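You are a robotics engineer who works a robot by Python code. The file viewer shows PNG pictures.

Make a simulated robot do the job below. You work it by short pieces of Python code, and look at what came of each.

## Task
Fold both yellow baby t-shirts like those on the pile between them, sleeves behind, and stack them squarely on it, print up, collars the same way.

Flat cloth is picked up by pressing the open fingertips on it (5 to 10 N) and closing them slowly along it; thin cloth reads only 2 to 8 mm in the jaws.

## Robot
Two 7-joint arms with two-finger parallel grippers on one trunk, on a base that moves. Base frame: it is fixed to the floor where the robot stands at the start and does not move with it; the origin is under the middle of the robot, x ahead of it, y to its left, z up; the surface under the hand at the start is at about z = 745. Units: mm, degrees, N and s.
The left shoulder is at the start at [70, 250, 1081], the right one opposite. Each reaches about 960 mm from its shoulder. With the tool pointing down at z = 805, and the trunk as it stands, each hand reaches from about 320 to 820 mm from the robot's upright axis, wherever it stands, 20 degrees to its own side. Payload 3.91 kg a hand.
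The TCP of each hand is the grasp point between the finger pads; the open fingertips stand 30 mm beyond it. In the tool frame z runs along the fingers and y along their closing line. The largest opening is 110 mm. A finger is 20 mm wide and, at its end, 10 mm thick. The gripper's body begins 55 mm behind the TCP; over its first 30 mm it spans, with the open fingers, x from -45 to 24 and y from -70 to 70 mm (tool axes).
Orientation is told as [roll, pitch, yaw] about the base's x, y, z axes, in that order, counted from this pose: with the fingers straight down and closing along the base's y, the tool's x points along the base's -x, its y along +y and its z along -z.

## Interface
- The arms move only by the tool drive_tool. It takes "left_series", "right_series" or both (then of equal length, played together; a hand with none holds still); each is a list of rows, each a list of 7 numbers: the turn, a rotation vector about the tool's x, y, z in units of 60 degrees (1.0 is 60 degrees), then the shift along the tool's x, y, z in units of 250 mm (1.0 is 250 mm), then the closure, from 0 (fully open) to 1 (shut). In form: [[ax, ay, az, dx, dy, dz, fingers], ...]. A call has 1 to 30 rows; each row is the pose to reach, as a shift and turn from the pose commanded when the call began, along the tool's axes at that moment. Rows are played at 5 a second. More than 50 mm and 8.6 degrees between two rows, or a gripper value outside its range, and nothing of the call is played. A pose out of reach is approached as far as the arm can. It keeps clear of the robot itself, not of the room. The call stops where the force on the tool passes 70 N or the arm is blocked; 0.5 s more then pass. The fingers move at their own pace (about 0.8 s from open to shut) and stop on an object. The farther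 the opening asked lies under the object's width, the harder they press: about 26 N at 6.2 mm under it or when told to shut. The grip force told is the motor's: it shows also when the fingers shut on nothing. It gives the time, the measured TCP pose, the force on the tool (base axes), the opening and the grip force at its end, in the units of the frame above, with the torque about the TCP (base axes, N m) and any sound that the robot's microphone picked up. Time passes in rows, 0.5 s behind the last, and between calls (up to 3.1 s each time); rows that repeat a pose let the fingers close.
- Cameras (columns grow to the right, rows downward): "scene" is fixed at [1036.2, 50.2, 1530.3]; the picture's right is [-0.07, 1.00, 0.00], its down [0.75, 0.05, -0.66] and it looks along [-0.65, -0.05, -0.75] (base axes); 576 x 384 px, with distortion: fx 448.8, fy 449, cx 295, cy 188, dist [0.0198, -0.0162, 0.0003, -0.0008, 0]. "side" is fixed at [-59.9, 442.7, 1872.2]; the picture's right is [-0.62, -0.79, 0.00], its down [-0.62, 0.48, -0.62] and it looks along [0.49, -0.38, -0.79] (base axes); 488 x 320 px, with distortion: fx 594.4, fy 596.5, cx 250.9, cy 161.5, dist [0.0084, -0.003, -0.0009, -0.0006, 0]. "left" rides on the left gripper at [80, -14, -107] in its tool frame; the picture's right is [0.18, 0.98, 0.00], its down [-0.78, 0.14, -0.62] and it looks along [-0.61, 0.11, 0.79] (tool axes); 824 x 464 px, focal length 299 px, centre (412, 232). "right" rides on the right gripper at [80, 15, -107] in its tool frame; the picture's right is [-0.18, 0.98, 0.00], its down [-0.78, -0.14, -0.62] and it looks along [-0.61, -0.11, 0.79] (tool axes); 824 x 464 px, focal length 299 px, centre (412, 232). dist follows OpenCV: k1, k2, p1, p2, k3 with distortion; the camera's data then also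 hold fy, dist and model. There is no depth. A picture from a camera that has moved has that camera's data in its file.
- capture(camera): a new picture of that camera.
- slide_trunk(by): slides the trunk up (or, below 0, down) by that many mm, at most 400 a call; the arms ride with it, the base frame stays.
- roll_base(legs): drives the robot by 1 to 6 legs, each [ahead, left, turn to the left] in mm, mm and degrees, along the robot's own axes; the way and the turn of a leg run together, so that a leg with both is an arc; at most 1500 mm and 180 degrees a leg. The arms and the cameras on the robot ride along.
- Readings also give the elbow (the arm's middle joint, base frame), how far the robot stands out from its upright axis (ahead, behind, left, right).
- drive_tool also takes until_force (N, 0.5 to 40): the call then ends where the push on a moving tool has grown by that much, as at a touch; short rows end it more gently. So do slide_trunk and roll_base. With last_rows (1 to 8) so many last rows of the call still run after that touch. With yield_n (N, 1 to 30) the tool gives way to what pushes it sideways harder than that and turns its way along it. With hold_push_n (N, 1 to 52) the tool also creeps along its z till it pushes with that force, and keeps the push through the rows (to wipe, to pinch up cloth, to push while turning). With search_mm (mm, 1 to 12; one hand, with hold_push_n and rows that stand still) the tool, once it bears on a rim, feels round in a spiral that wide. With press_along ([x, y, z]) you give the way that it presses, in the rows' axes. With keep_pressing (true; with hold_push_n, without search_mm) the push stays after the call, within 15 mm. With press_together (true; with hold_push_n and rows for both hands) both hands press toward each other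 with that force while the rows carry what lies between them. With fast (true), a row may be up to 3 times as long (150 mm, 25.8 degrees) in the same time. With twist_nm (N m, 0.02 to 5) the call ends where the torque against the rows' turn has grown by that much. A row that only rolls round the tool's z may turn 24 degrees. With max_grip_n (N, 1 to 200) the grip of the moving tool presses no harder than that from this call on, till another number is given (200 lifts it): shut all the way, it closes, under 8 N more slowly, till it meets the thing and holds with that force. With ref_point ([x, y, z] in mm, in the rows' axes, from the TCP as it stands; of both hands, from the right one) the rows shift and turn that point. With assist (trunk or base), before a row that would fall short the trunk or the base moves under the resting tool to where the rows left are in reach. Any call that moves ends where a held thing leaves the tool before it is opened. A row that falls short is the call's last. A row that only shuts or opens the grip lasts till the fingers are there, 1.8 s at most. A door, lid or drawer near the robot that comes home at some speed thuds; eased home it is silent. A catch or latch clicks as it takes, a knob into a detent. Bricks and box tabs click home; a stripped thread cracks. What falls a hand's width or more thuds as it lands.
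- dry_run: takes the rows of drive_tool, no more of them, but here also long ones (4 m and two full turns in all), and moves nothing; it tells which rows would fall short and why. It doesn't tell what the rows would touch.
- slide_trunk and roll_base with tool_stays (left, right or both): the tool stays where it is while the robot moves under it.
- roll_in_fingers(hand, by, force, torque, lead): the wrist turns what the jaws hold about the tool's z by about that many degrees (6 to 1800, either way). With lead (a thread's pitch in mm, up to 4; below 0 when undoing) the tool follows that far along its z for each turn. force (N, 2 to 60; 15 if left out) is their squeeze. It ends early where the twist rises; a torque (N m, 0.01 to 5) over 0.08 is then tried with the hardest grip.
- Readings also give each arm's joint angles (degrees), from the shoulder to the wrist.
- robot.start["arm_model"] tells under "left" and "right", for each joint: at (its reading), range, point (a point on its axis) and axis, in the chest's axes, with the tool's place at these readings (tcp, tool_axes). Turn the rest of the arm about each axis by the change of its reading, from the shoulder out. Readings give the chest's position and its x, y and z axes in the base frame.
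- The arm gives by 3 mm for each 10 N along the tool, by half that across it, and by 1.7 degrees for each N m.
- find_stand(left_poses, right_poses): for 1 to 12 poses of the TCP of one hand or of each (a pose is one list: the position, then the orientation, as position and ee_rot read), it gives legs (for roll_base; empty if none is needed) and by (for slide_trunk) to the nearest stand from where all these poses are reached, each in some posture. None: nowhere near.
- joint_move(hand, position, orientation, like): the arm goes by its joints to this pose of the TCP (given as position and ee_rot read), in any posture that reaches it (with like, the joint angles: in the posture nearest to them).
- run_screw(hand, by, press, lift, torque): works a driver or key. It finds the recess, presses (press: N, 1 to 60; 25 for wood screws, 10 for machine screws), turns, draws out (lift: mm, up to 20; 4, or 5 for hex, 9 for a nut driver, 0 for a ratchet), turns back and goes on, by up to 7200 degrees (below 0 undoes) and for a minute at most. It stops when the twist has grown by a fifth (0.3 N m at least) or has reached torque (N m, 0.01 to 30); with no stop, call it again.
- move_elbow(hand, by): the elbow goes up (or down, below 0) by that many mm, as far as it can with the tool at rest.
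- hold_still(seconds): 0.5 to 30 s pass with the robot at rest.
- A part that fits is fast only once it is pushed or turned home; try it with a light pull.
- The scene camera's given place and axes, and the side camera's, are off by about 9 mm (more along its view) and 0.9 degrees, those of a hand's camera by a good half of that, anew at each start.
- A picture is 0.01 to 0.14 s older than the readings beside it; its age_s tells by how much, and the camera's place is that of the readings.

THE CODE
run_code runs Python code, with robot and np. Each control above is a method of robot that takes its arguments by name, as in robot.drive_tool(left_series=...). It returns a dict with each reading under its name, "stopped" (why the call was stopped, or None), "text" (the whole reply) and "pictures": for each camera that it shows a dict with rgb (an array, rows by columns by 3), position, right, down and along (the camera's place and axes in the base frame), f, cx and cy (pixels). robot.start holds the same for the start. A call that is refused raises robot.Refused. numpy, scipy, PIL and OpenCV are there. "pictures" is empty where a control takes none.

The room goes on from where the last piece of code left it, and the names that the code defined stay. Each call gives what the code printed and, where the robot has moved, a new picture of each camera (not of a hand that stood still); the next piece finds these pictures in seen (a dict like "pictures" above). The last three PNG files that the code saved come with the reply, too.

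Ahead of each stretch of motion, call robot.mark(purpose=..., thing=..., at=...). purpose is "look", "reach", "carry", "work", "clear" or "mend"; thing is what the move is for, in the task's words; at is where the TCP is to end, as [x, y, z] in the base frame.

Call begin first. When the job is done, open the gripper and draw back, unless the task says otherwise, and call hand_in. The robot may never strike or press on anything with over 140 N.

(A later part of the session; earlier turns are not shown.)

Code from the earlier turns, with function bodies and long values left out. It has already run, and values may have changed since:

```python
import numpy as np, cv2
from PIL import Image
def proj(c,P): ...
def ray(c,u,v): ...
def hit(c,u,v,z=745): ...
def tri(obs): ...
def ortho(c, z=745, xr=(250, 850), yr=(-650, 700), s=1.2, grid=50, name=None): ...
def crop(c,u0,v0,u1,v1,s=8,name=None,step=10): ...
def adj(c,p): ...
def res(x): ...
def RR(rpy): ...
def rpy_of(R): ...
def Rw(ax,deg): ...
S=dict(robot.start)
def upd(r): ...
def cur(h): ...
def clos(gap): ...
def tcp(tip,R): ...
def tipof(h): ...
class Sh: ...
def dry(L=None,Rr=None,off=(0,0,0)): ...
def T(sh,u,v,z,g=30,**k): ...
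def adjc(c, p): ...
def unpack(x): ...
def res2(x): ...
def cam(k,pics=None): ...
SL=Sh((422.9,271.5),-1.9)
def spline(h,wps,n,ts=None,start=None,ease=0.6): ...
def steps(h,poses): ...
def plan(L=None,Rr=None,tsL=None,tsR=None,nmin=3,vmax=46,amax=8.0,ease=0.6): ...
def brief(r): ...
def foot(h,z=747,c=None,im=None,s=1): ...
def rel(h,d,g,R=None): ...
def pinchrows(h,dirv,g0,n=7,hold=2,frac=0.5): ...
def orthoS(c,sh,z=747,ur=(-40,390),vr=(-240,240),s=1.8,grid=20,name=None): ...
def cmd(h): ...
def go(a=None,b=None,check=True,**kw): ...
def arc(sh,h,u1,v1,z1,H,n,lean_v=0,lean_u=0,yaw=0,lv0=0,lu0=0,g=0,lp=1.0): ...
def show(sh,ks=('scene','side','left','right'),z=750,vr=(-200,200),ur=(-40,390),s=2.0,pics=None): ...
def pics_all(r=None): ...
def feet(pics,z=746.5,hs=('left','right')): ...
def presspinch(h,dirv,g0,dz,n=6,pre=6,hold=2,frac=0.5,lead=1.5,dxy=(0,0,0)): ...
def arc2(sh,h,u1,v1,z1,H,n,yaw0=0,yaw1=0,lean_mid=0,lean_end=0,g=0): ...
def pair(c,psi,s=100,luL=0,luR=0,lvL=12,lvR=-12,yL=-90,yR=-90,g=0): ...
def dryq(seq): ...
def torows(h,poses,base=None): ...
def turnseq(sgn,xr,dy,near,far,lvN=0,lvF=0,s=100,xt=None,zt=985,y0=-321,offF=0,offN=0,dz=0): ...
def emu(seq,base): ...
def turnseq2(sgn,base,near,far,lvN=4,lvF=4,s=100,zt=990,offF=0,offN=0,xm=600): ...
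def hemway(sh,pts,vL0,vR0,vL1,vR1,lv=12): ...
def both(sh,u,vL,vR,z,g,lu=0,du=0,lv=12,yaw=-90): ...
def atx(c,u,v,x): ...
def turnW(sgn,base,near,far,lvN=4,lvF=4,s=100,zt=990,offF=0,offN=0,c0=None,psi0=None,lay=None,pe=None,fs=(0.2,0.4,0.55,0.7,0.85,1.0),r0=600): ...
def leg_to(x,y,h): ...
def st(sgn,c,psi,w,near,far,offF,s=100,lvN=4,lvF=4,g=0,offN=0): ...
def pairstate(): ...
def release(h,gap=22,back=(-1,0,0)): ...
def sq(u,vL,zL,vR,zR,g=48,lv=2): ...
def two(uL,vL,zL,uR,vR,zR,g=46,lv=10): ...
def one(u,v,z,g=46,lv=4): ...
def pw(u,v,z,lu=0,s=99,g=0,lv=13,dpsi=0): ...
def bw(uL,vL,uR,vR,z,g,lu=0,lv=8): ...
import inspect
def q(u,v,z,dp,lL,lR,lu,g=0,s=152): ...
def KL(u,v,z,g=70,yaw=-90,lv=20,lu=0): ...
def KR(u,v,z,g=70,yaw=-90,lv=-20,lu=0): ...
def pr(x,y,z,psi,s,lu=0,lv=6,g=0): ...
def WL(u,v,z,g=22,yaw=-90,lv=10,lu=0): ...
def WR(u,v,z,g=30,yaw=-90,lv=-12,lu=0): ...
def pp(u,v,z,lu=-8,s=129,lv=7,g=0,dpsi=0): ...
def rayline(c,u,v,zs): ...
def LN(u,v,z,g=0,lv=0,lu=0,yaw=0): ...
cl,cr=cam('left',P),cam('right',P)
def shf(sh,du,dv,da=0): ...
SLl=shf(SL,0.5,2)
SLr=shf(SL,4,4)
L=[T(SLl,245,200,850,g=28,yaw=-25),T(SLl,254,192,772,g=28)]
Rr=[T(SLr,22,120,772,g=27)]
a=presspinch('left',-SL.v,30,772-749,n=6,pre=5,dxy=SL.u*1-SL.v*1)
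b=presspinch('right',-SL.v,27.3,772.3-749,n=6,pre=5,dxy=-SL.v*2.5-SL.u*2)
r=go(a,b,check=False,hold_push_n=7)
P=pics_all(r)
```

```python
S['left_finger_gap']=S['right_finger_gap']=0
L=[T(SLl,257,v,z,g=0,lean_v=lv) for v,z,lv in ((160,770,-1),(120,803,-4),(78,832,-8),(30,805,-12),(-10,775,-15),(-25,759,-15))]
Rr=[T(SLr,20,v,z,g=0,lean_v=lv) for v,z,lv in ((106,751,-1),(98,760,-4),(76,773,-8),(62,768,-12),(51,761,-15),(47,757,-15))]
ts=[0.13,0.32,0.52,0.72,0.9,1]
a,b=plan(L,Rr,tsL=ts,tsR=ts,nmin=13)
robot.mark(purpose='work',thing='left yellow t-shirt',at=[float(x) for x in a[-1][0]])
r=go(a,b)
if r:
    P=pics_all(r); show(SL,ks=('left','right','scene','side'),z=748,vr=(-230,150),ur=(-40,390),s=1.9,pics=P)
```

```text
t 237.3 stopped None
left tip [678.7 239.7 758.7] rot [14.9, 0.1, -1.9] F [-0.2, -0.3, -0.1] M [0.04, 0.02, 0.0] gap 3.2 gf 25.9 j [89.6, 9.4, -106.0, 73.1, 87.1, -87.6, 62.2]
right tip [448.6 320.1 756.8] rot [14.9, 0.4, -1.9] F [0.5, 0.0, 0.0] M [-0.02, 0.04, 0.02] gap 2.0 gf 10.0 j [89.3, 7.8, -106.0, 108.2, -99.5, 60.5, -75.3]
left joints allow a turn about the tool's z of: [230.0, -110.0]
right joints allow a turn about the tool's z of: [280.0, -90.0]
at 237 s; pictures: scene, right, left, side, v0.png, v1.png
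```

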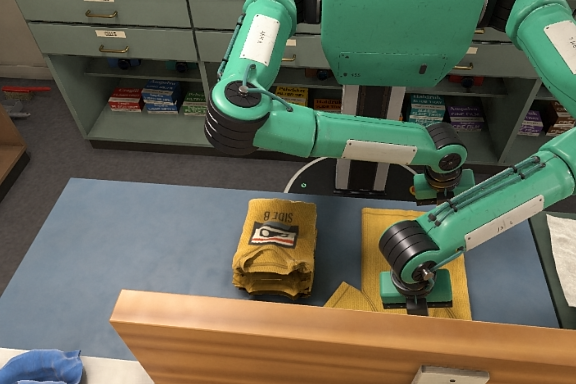

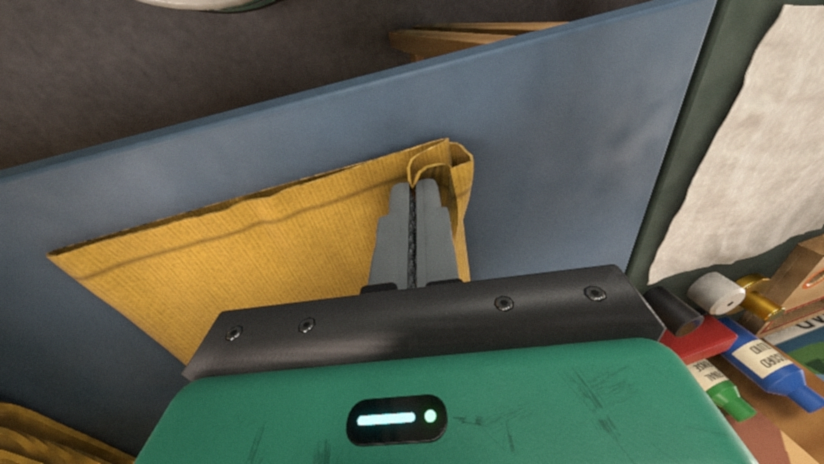

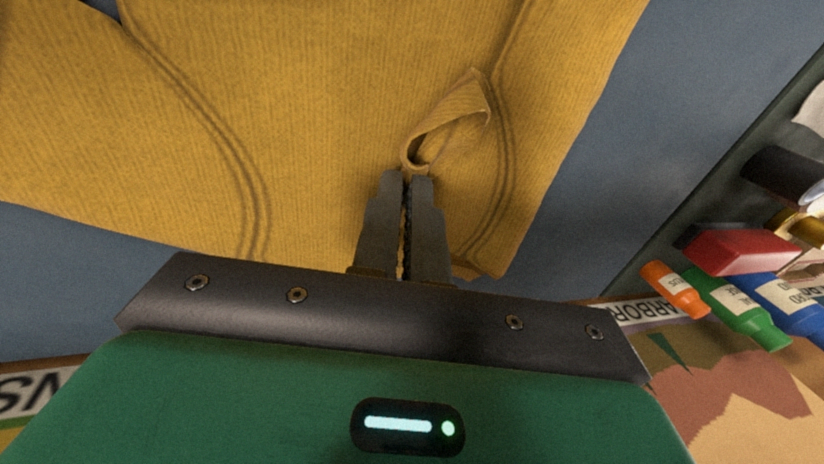

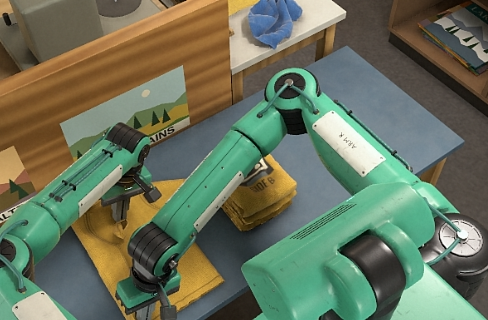

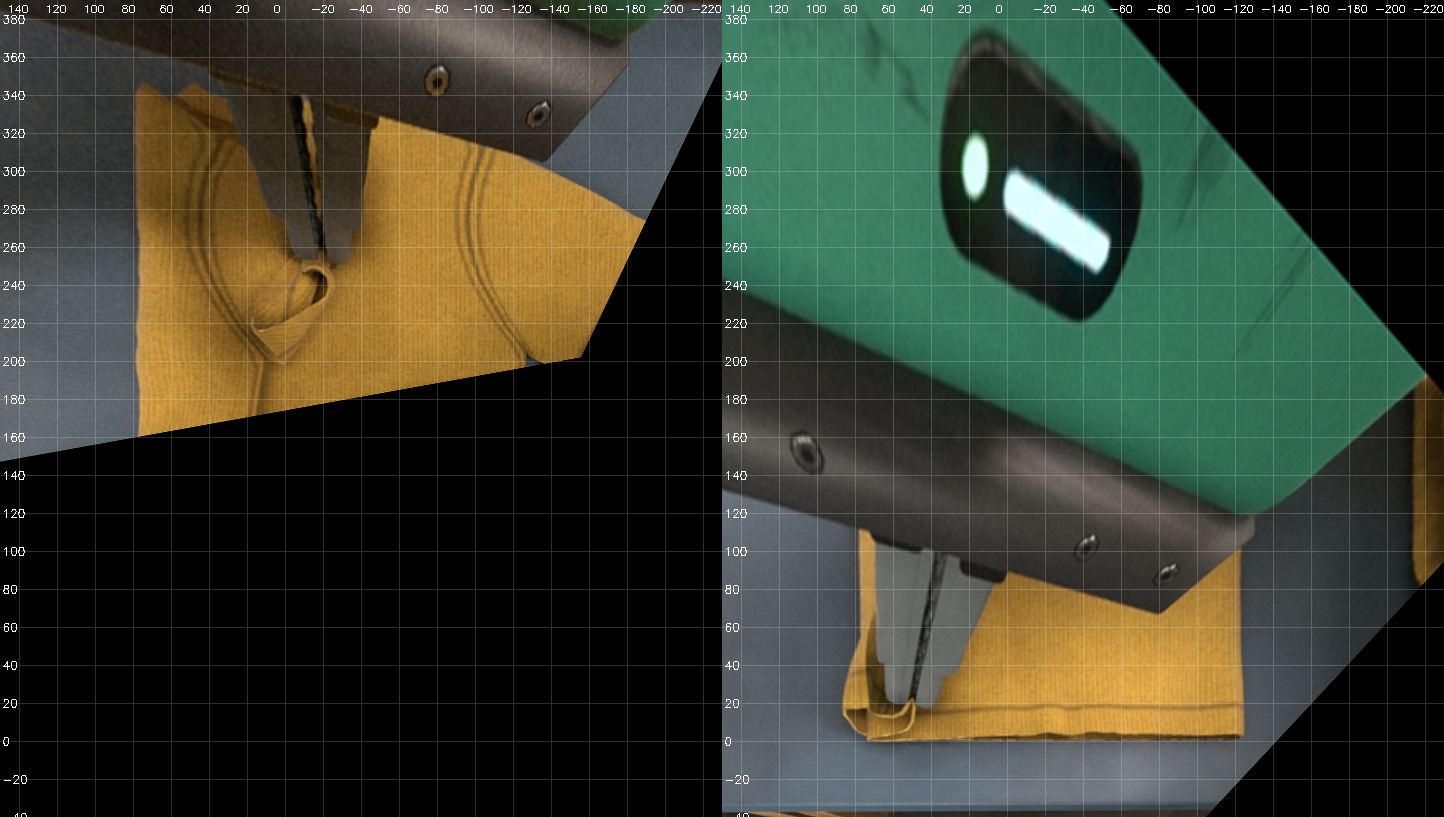

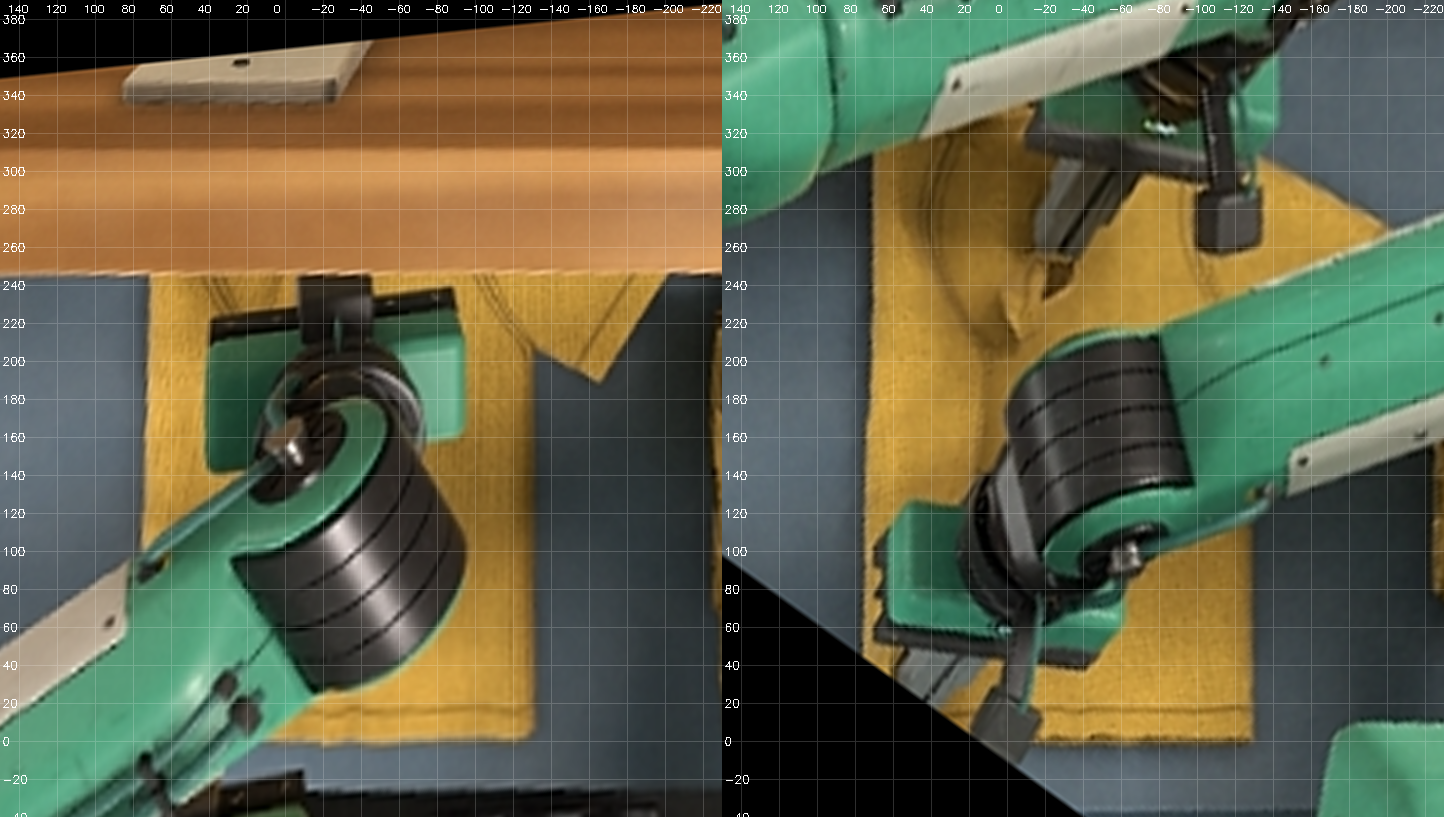

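```python
a=[T(SLl,u,v,z,g=g,lean_v=lv) for u,v,z,g,lv in ((257,-26,756,8,-15),(256,-28,755,14,-14),(253,-42,754,14,-10),(250,-58,754,14,-6),(248,-73,754,14,-4),(250,-80,768,16,-3))]
b=[T(SLr,u,v,z,g=g,lean_v=lv) for u,v,z,g,lv in ((20,46,755,8,-15),(20,44,754,14,-14),(20,32,753.5,14,-10),(20,20,753.5,14,-6),(20,8,754,14,-4),(22,3,768,16,-3))]
a+=spline('left',[T(SL,275,-20,795,g=26,lean_v=1),T(SL,300,66,772,g=30,lean_v=5)],6,start=a[-1])
b+=spline('right',[T(SL,35,30,785,g=26,lean_v=1),T(SL,48,66,772,g=30,lean_v=5)],6,start=b[-1])
r=go(a,b)
if r:
    P=pics_all(r); show(SL,ks=('left','right','scene','side'),z=748,vr=(-230,150),ur=(-40,390),s=1.9,pics=P)
```

```text
t 240.3 stopped None
left tip [725.5 327.9 772.1] rot [-4.7, 0.1, -2.2] F [0.3, -0.7, -0.3] M [0.07, 0.06, 0.0] gap 29.2 gf 0.1 j [86.6, 25.9, -97.7, 73.6, 92.9, -76.9, 45.0]
right tip [473.4 336.6 772.2] rot [-4.9, -0.1, -1.8] F [-0.1, 0.0, -0.2] M [0.0, -0.01, 0.0] gap 29.9 gf 0.1 j [94.1, -5.3, -107.1, 92.6, -86.1, 77.3, -81.4]
left joints allow a turn about the tool's z of: [210.0, -130.0]
right joints allow a turn about the tool's z of: [260.0, -90.0]
at 240 s; pictures: scene, right, left, side, v0.png, v1.png
```

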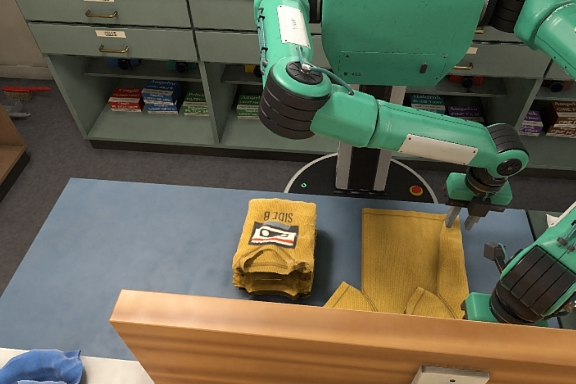

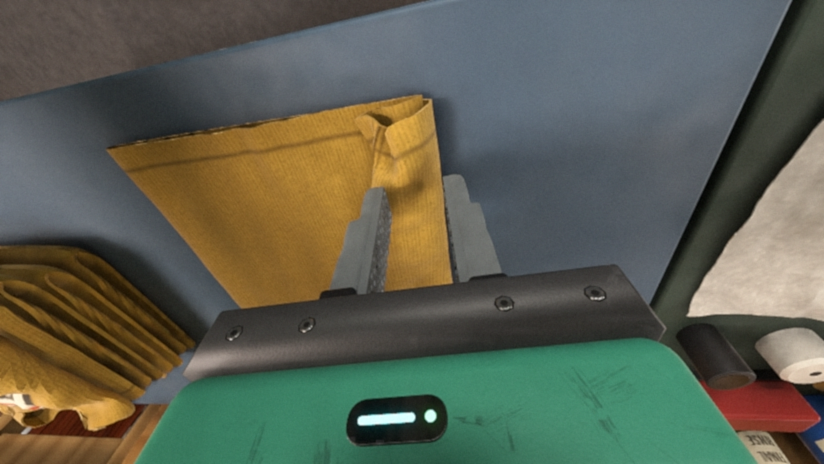

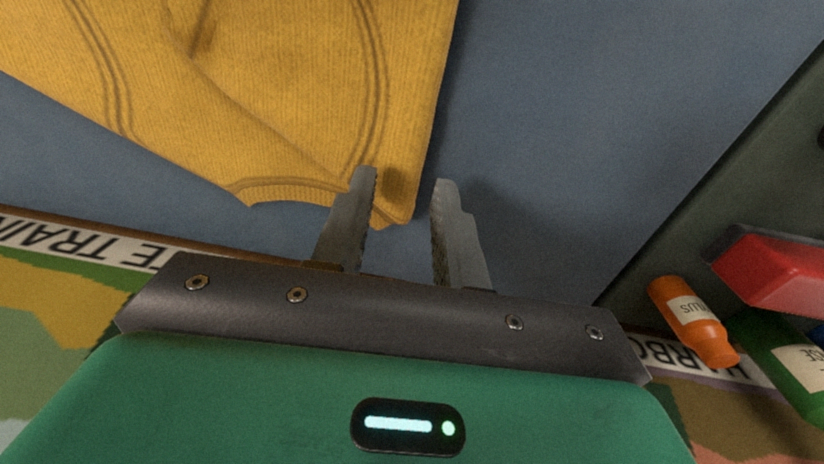

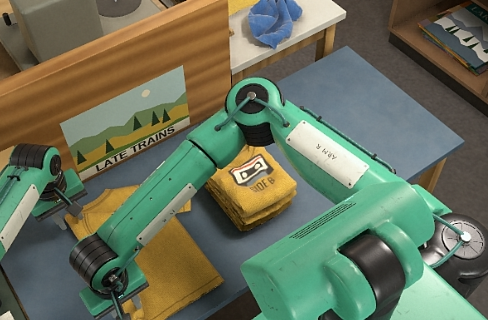

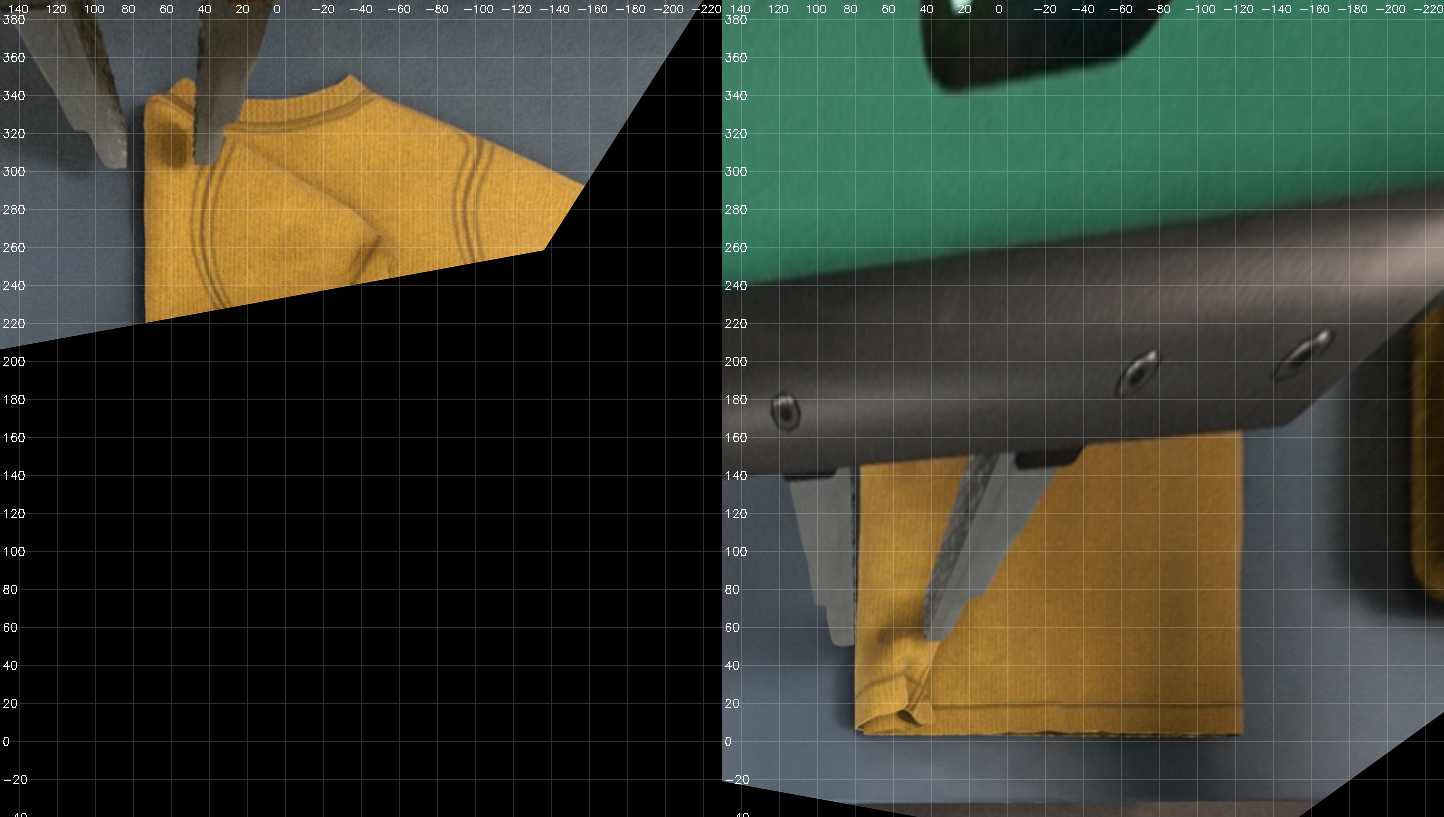

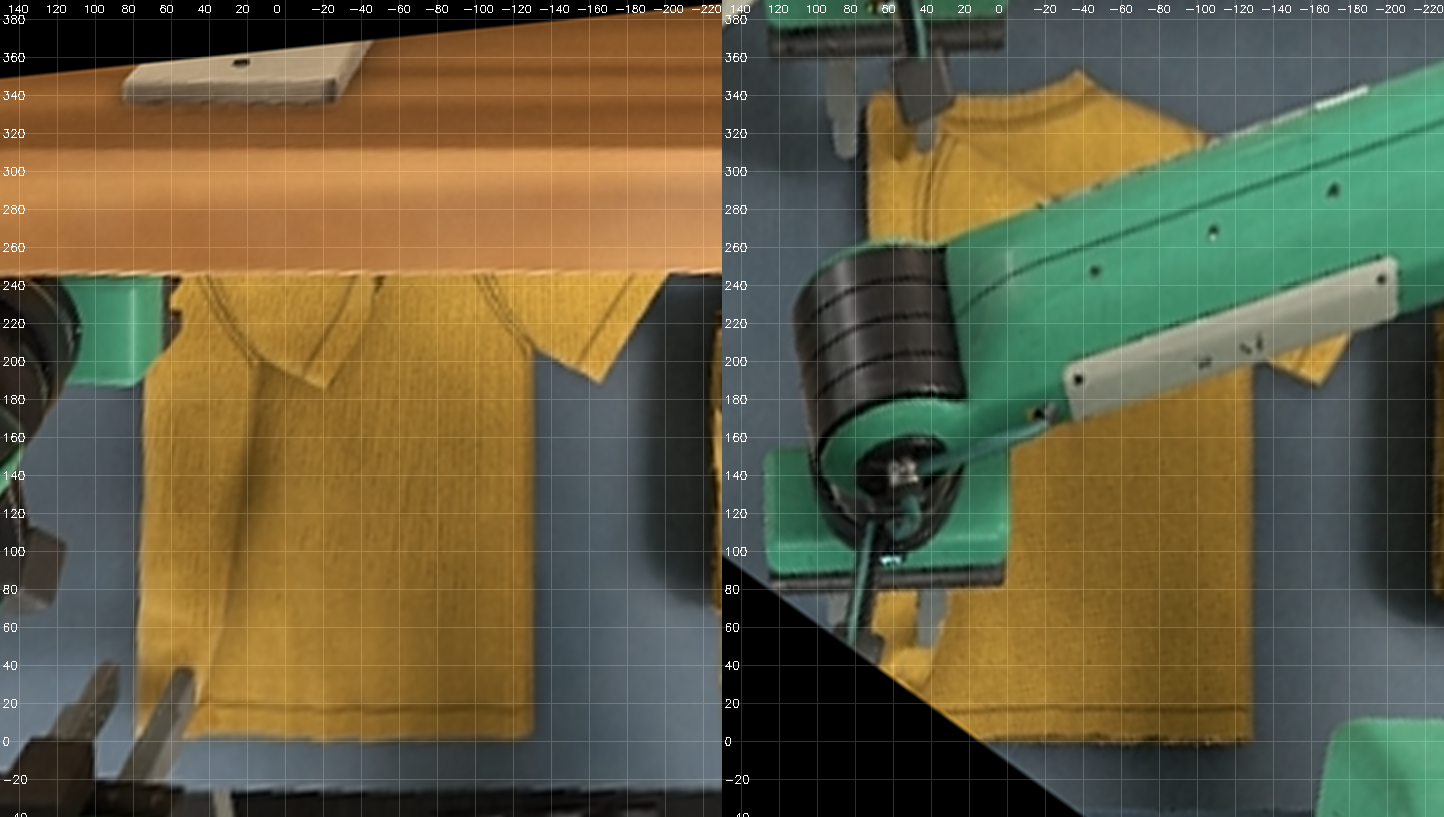

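```python
robot.mark(purpose='reach',thing='left yellow t-shirt',at=[float(x) for x in T(SL,300,48,747,lean_v=5)[0]])
a=presspinch('left',-SL.v,29.2,772.1-750.3,n=6,pre=5,dxy=-SL.v*6); b=presspinch('right',-SL.v,30,772.2-751,n=6,pre=5,dxy=-SL.v*1.5+SL.u*6)
r=go(a,b,check=False,hold_push_n=7)
P=pics_all(r); print(SL.inv(tipof('left')),SL.inv(tipof('right')))
```

```text
t 247.9 stopped None
left tip [724.7 308.2 745.5] rot [-4.8, -0.2, -2.2] F [-0.7, 1.7, 6.9] M [0.01, 0.08, -0.01] gap 4.2 gf 25.7 j [83.9, 23.3, -97.5, 71.6, 90.9, -75.2, 45.9]
right tip [478.1 322.3 747.6] rot [-4.6, -0.3, -1.7] F [0.1, 1.9, 7.0] M [0.0, 0.0, 0.0] gap 4.9 gf 5.3 j [92.2, -3.6, -109.1, 93.3, -88.6, 75.2, -81.9]
left joints allow a turn about the tool's z of: [210.0, -120.0]
right joints allow a turn about the tool's z of: [250.0, -90.0]
[300.425599    46.67383403 745.50539635] [ 53.47082179  52.59219529 747.59704355]
at 248 s; pictures: scene, right, left, side
```

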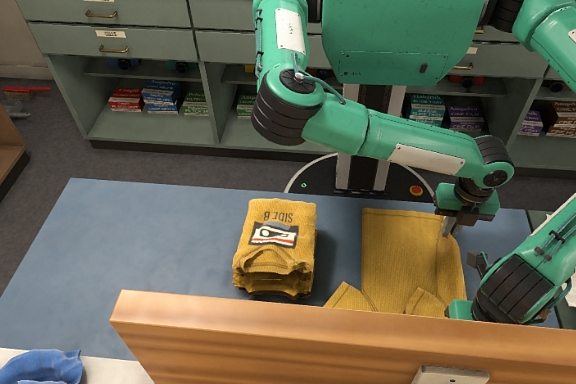

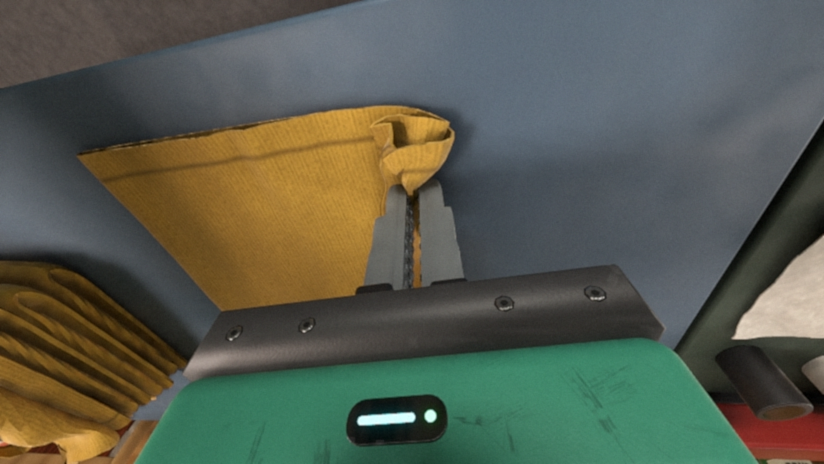

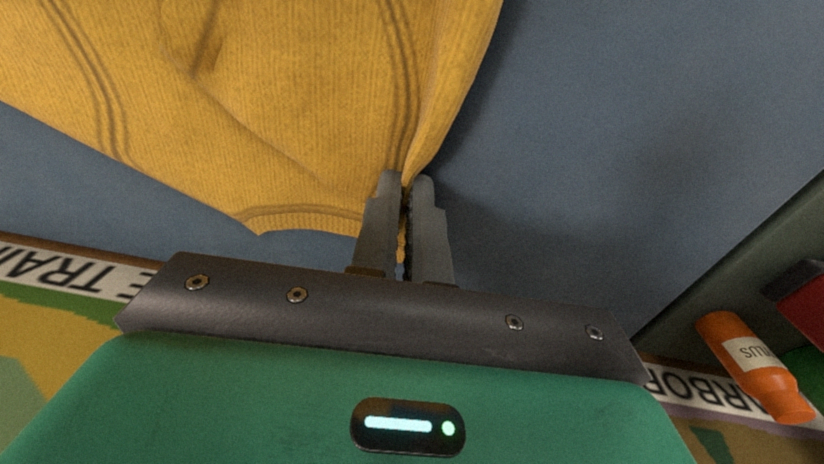

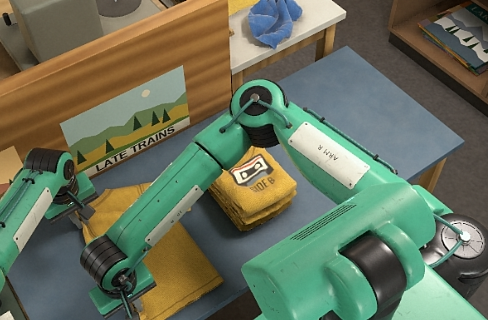

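```python
S['left_finger_gap']=S['right_finger_gap']=0
L=[T(SL,298,54,755,g=0,lean_v=5),T(SL,282,110,757,g=0,lean_v=5),T(SL,274,157,757,g=0,lean_v=4)]
Rr=[T(SL,51,60,756,g=0,lean_v=5),T(SL,35,116,758,g=0,lean_v=5),T(SL,27,162,758,g=0,lean_v=4)]
a,b=plan(L,Rr,nmin=9,ease=0.8,tsL=[0.12,0.58,1],tsR=[0.12,0.58,1])
robot.mark(purpose='work',thing='left yellow t-shirt',at=[float(x) for x in a[-1][0]])
r=go(a,b)
if r:
    P=pics_all(r); show(SL,ks=('left','right','scene','side'),z=747,vr=(-150,230),ur=(-60,370),s=1.9,pics=P)
```

```text
t 250.2 stopped None
left tip [701.9 419.4 756.3] rot [-4.3, 0.4, -1.7] F [0.2, -0.1, -0.2] M [0.0, 0.05, 0.0] gap 4.0 gf 26.0 j [85.2, 37.1, -97.4, 80.6, 91.2, -76.5, 41.4]
right tip [456.4 431.8 756.6] rot [-4.4, 0.2, -2.2] F [0.0, -0.4, -0.2] M [0.03, -0.03, 0.0] gap 4.8 gf 5.1 j [90.4, -18.4, -106.0, 77.8, -85.6, 78.6, -82.2]
left joints allow a turn about the tool's z of: [210.0, -130.0]
right joints allow a turn about the tool's z of: [250.0, -90.0]
at 250 s; pictures: scene, right, left, side, v0.png, v1.png
```

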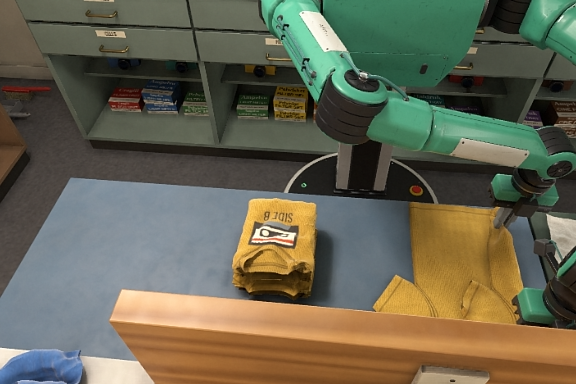

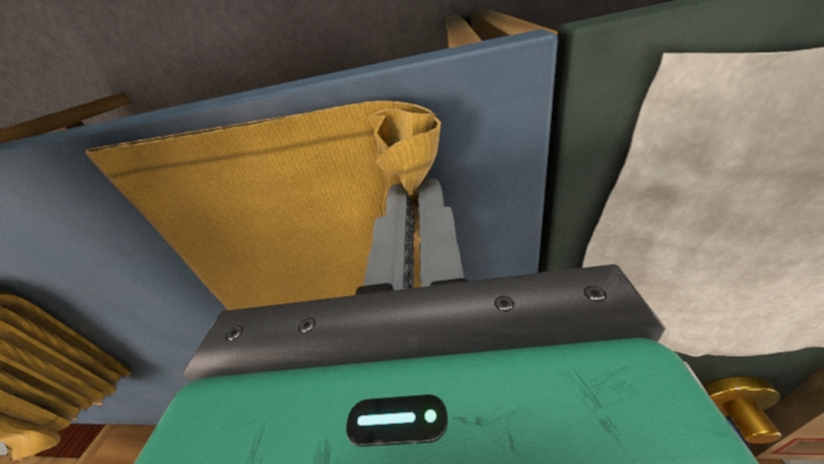

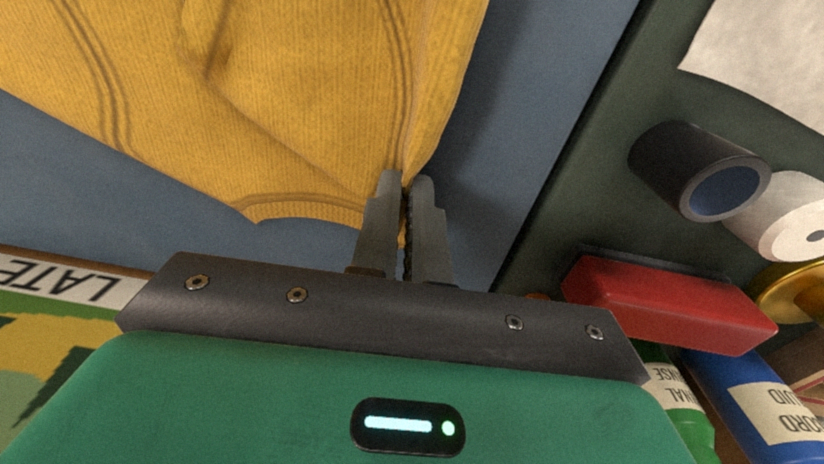

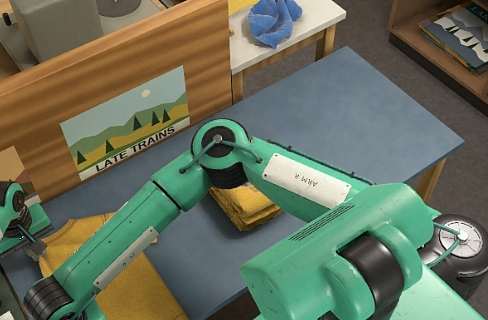

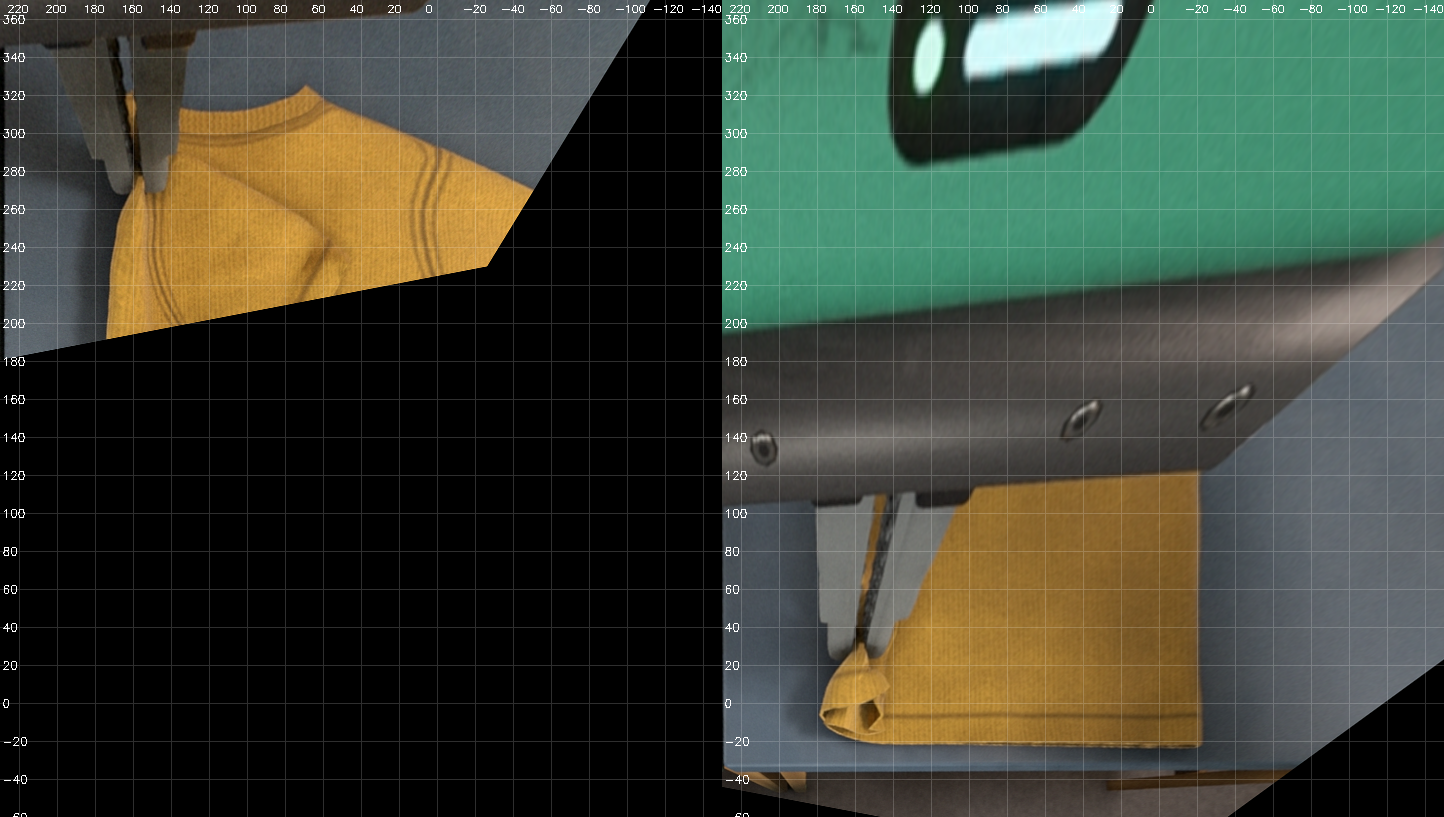

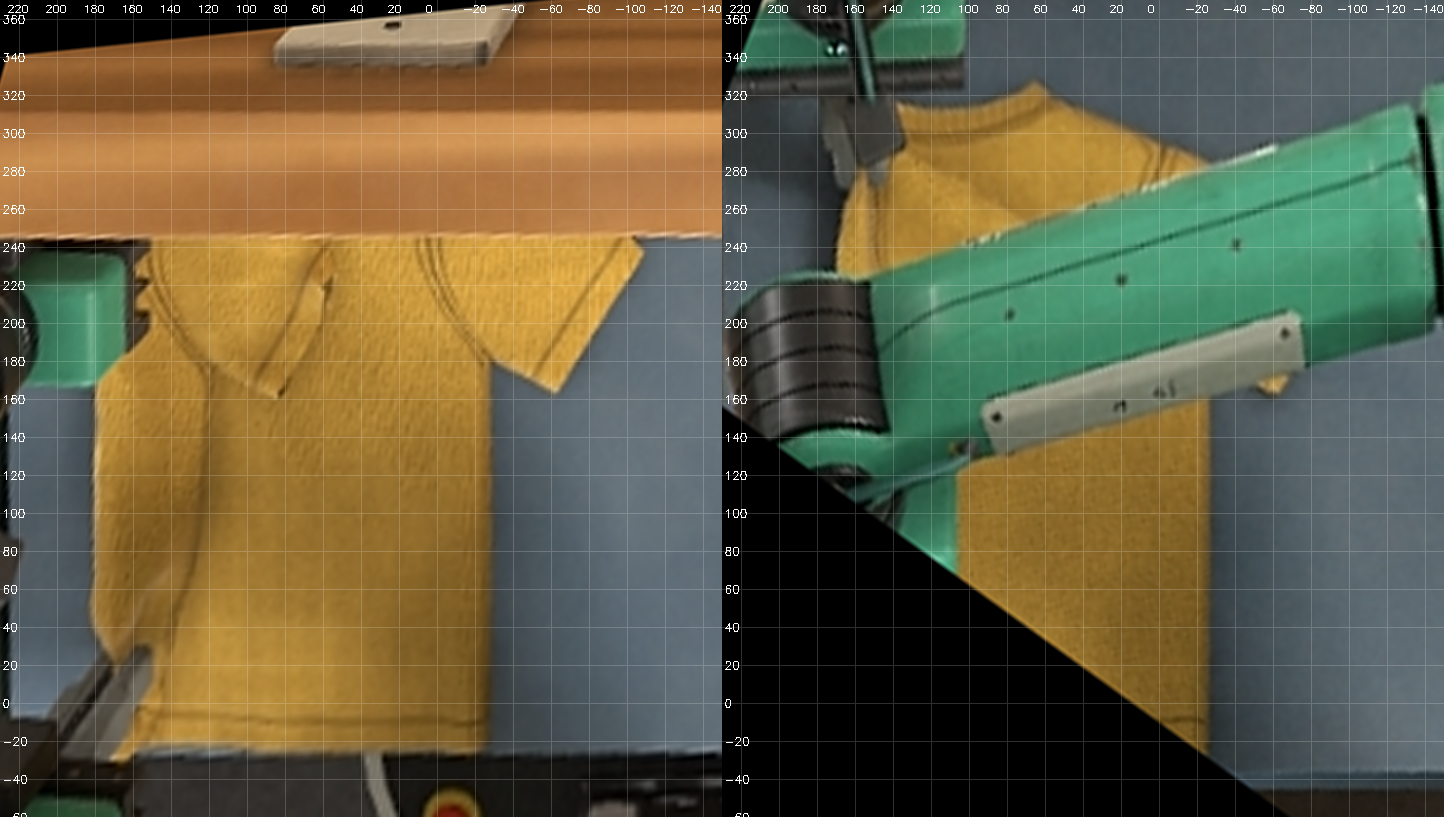

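```python
S['left_finger_gap']=S['right_finger_gap']=0
pts=((135,772,3),(80,815,0),(26,856,-4),(-28,820,-8),(-76,780,-11),(-96,763,-12))
L=[T(SL,274,v,z,g=0,lean_v=lv) for v,z,lv in pts]
Rr=[T(SL,27,v+dv,z+dz_,g=0,lean_v=lv) for (v,z,lv),dv,dz_ in zip(pts,(5,4,2,0,-1,-2),(1,2,4,2,0,-2))]
ts=[0.1,0.32,0.53,0.73,0.91,1]
a,b=plan(L,Rr,tsL=ts,tsR=ts,nmin=15)
robot.mark(purpose='work',thing='left yellow t-shirt',at=[float(x) for x in a[-1][0]])
r=go(a,b)
if r:
    P=pics_all(r); show(SL,ks=('left','right','scene','side'),z=752,vr=(-200,120),ur=(-60,370),s=2.0,pics=P)
```

```text
t 253.8 stopped None
left tip [692.9 165.9 762.5] rot [12.0, -0.3, -1.9] F [0.1, 0.0, -0.1] M [-0.02, 0.06, 0.0] gap 4.0 gf 26.0 j [87.1, 0.4, -102.0, 61.8, 86.7, -88.1, 60.2]
right tip [445.9 171.2 760.7] rot [11.8, 0.0, -1.8] F [0.4, 0.2, -0.2] M [-0.03, 0.03, 0.0] gap 4.8 gf 5.0 j [91.0, 28.6, -108.5, 123.1, -101.3, 62.8, -81.7]
left joints allow a turn about the tool's z of: [230.0, -110.0]
right joints allow a turn about the tool's z of: [260.0, -90.0]
at 254 s; pictures: scene, right, left, side, v0.png, v1.png
```

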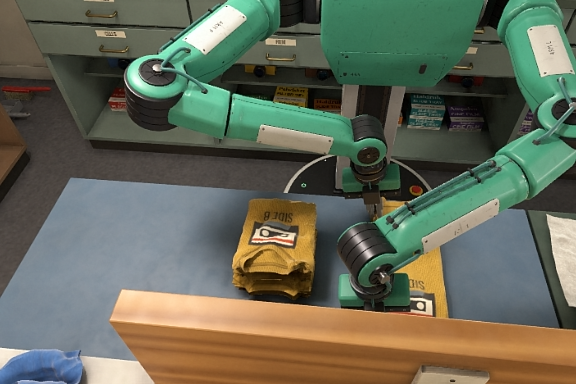

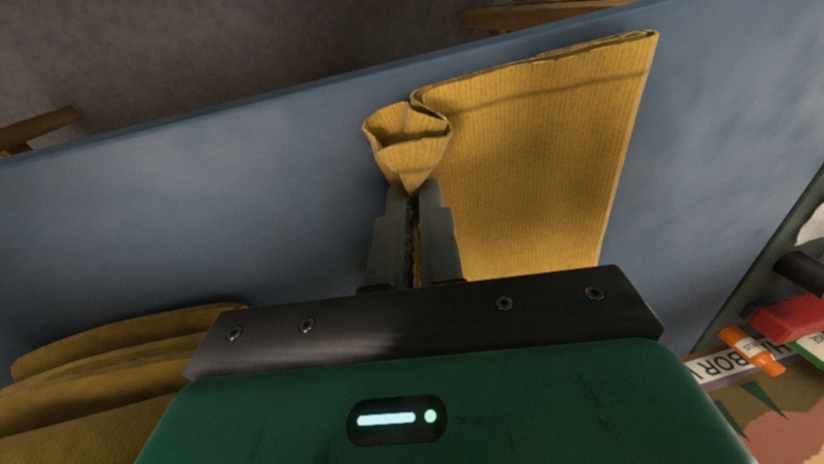

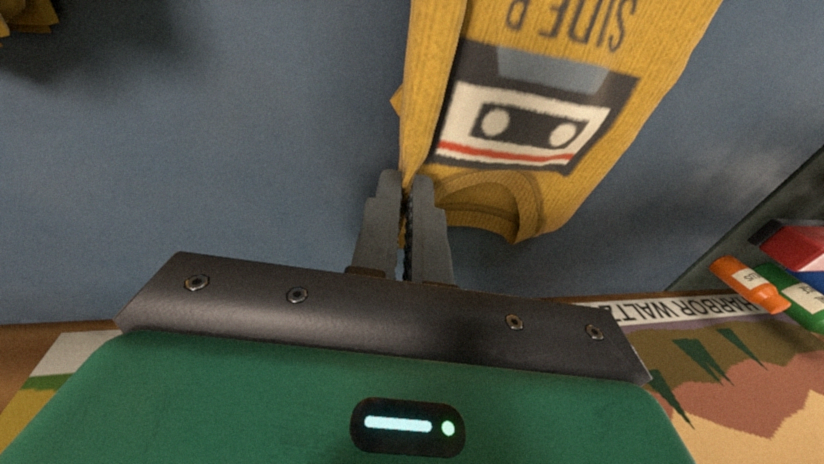

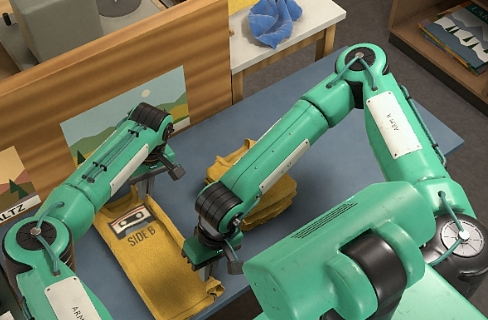

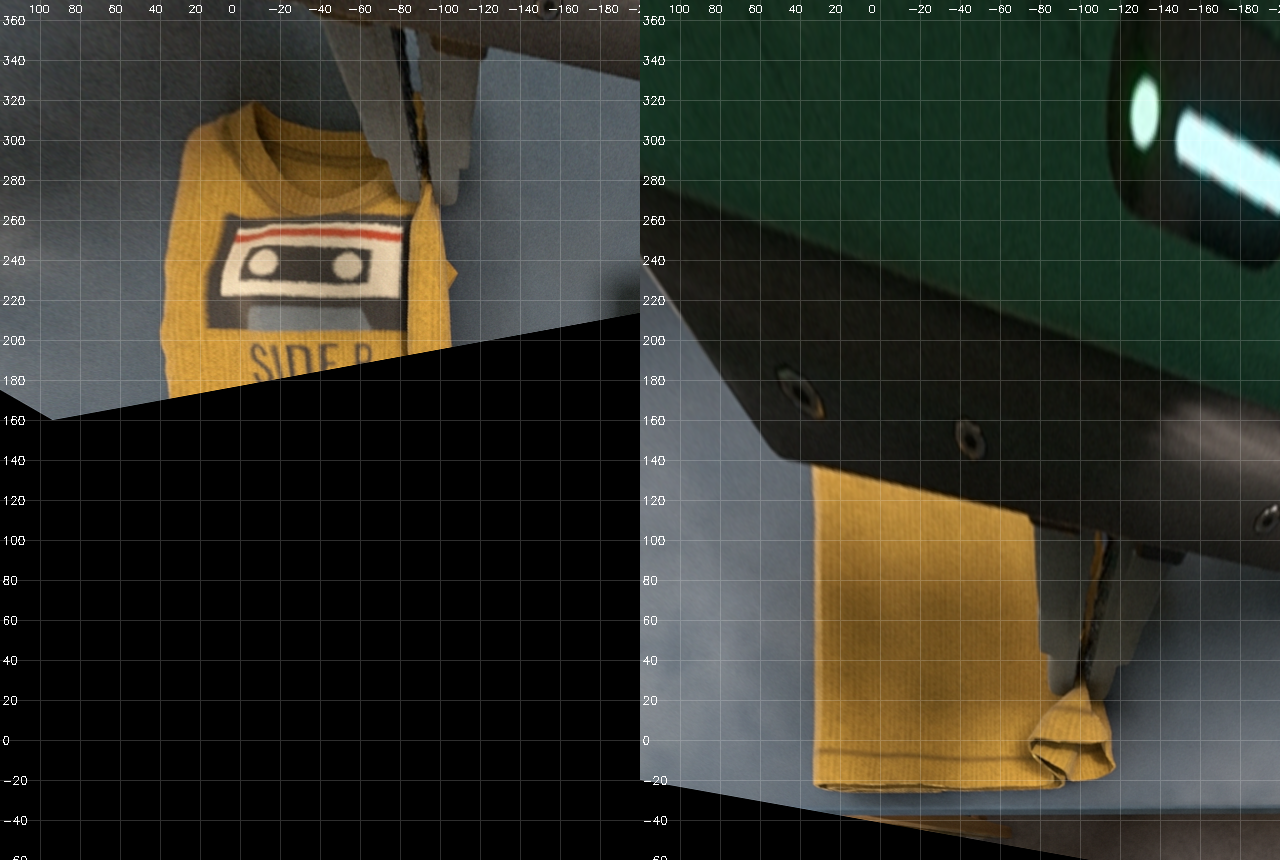

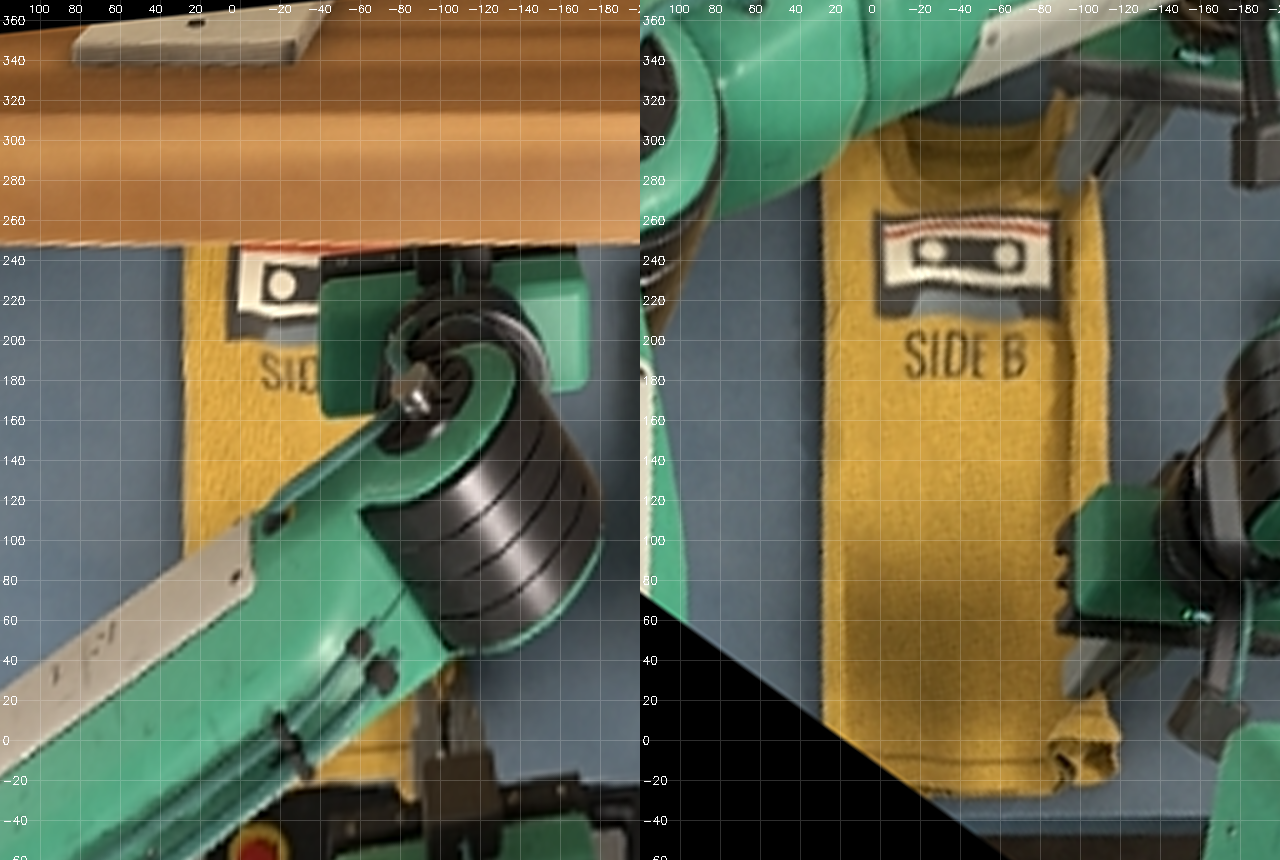

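```python
pts=((-96,761,8,-12),(-97,760,14,-12),(-106,759,15,-11),(-117,759,15,-10),(-124,762,16,-9),(-124,778,20,-7))
a=[T(SL,274,v,z,g=g,lean_v=lv) for v,z,g,lv in pts]
b=[T(SL,27,v-3,z-2,g=g,lean_v=lv) for v,z,g,lv in pts]
L=[T(SL,276,-70,815,g=30,yaw=-35,lean_v=2),T(SL,282,4,787,g=34,yaw=-90,lean_v=12,lean_u=4)]
Rr=[T(SL,90,-120,825,g=30,yaw=-35,lean_v=-8),T(SL,282,-96,787,g=34,yaw=-90,lean_v=-12,lean_u=4)]
a+=spline('left',L,15,start=a[-1],ts=[0.4,1],ease=0.35); b+=spline('right',Rr,15,start=b[-1],ts=[0.42,1],ease=0.35)
print(steps('left',a),steps('right',b))
robot.mark(purpose='reach',thing='left yellow t-shirt',at=[float(x) for x in a[-1][0]])
r=go(a,b)
if r:
    P=pics_all(r); show(SL,ks=('left','right','scene','side'),z=752,vr=(-170,90),ur=(-50,360),s=2.3,pics=P)
```

```text
(np.float64(16.178999041039688), 7.390578106118654) (np.float64(26.390765928704873), 7.710606973884338)
t 258.8 stopped None
left tip [705.1 265.7 786.8] rot [-4.4, -11.7, -90.8] F [0.5, -0.5, -0.2] M [0.06, 0.07, -0.02] gap 34.1 gf 0.1 j [83.3, 22.8, -90.3, 73.4, 95.7, -79.4, -42.1]
right tip [702.1 167.2 788.1] rot [-4.1, 12.3, -92.6] F [0.1, 0.0, -0.1] M [0.0, 0.0, 0.0] gap 34.8 gf 0.1 j [89.9, 18.6, -101.4, 72.9, -76.3, 71.1, -36.4]
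left joints allow a turn about the tool's z of: [120.0, -220.0]
right joints allow a turn about the tool's z of: [230.0, -130.0]
at 259 s; pictures: scene, right, left, side, v0.png, v1.png
```

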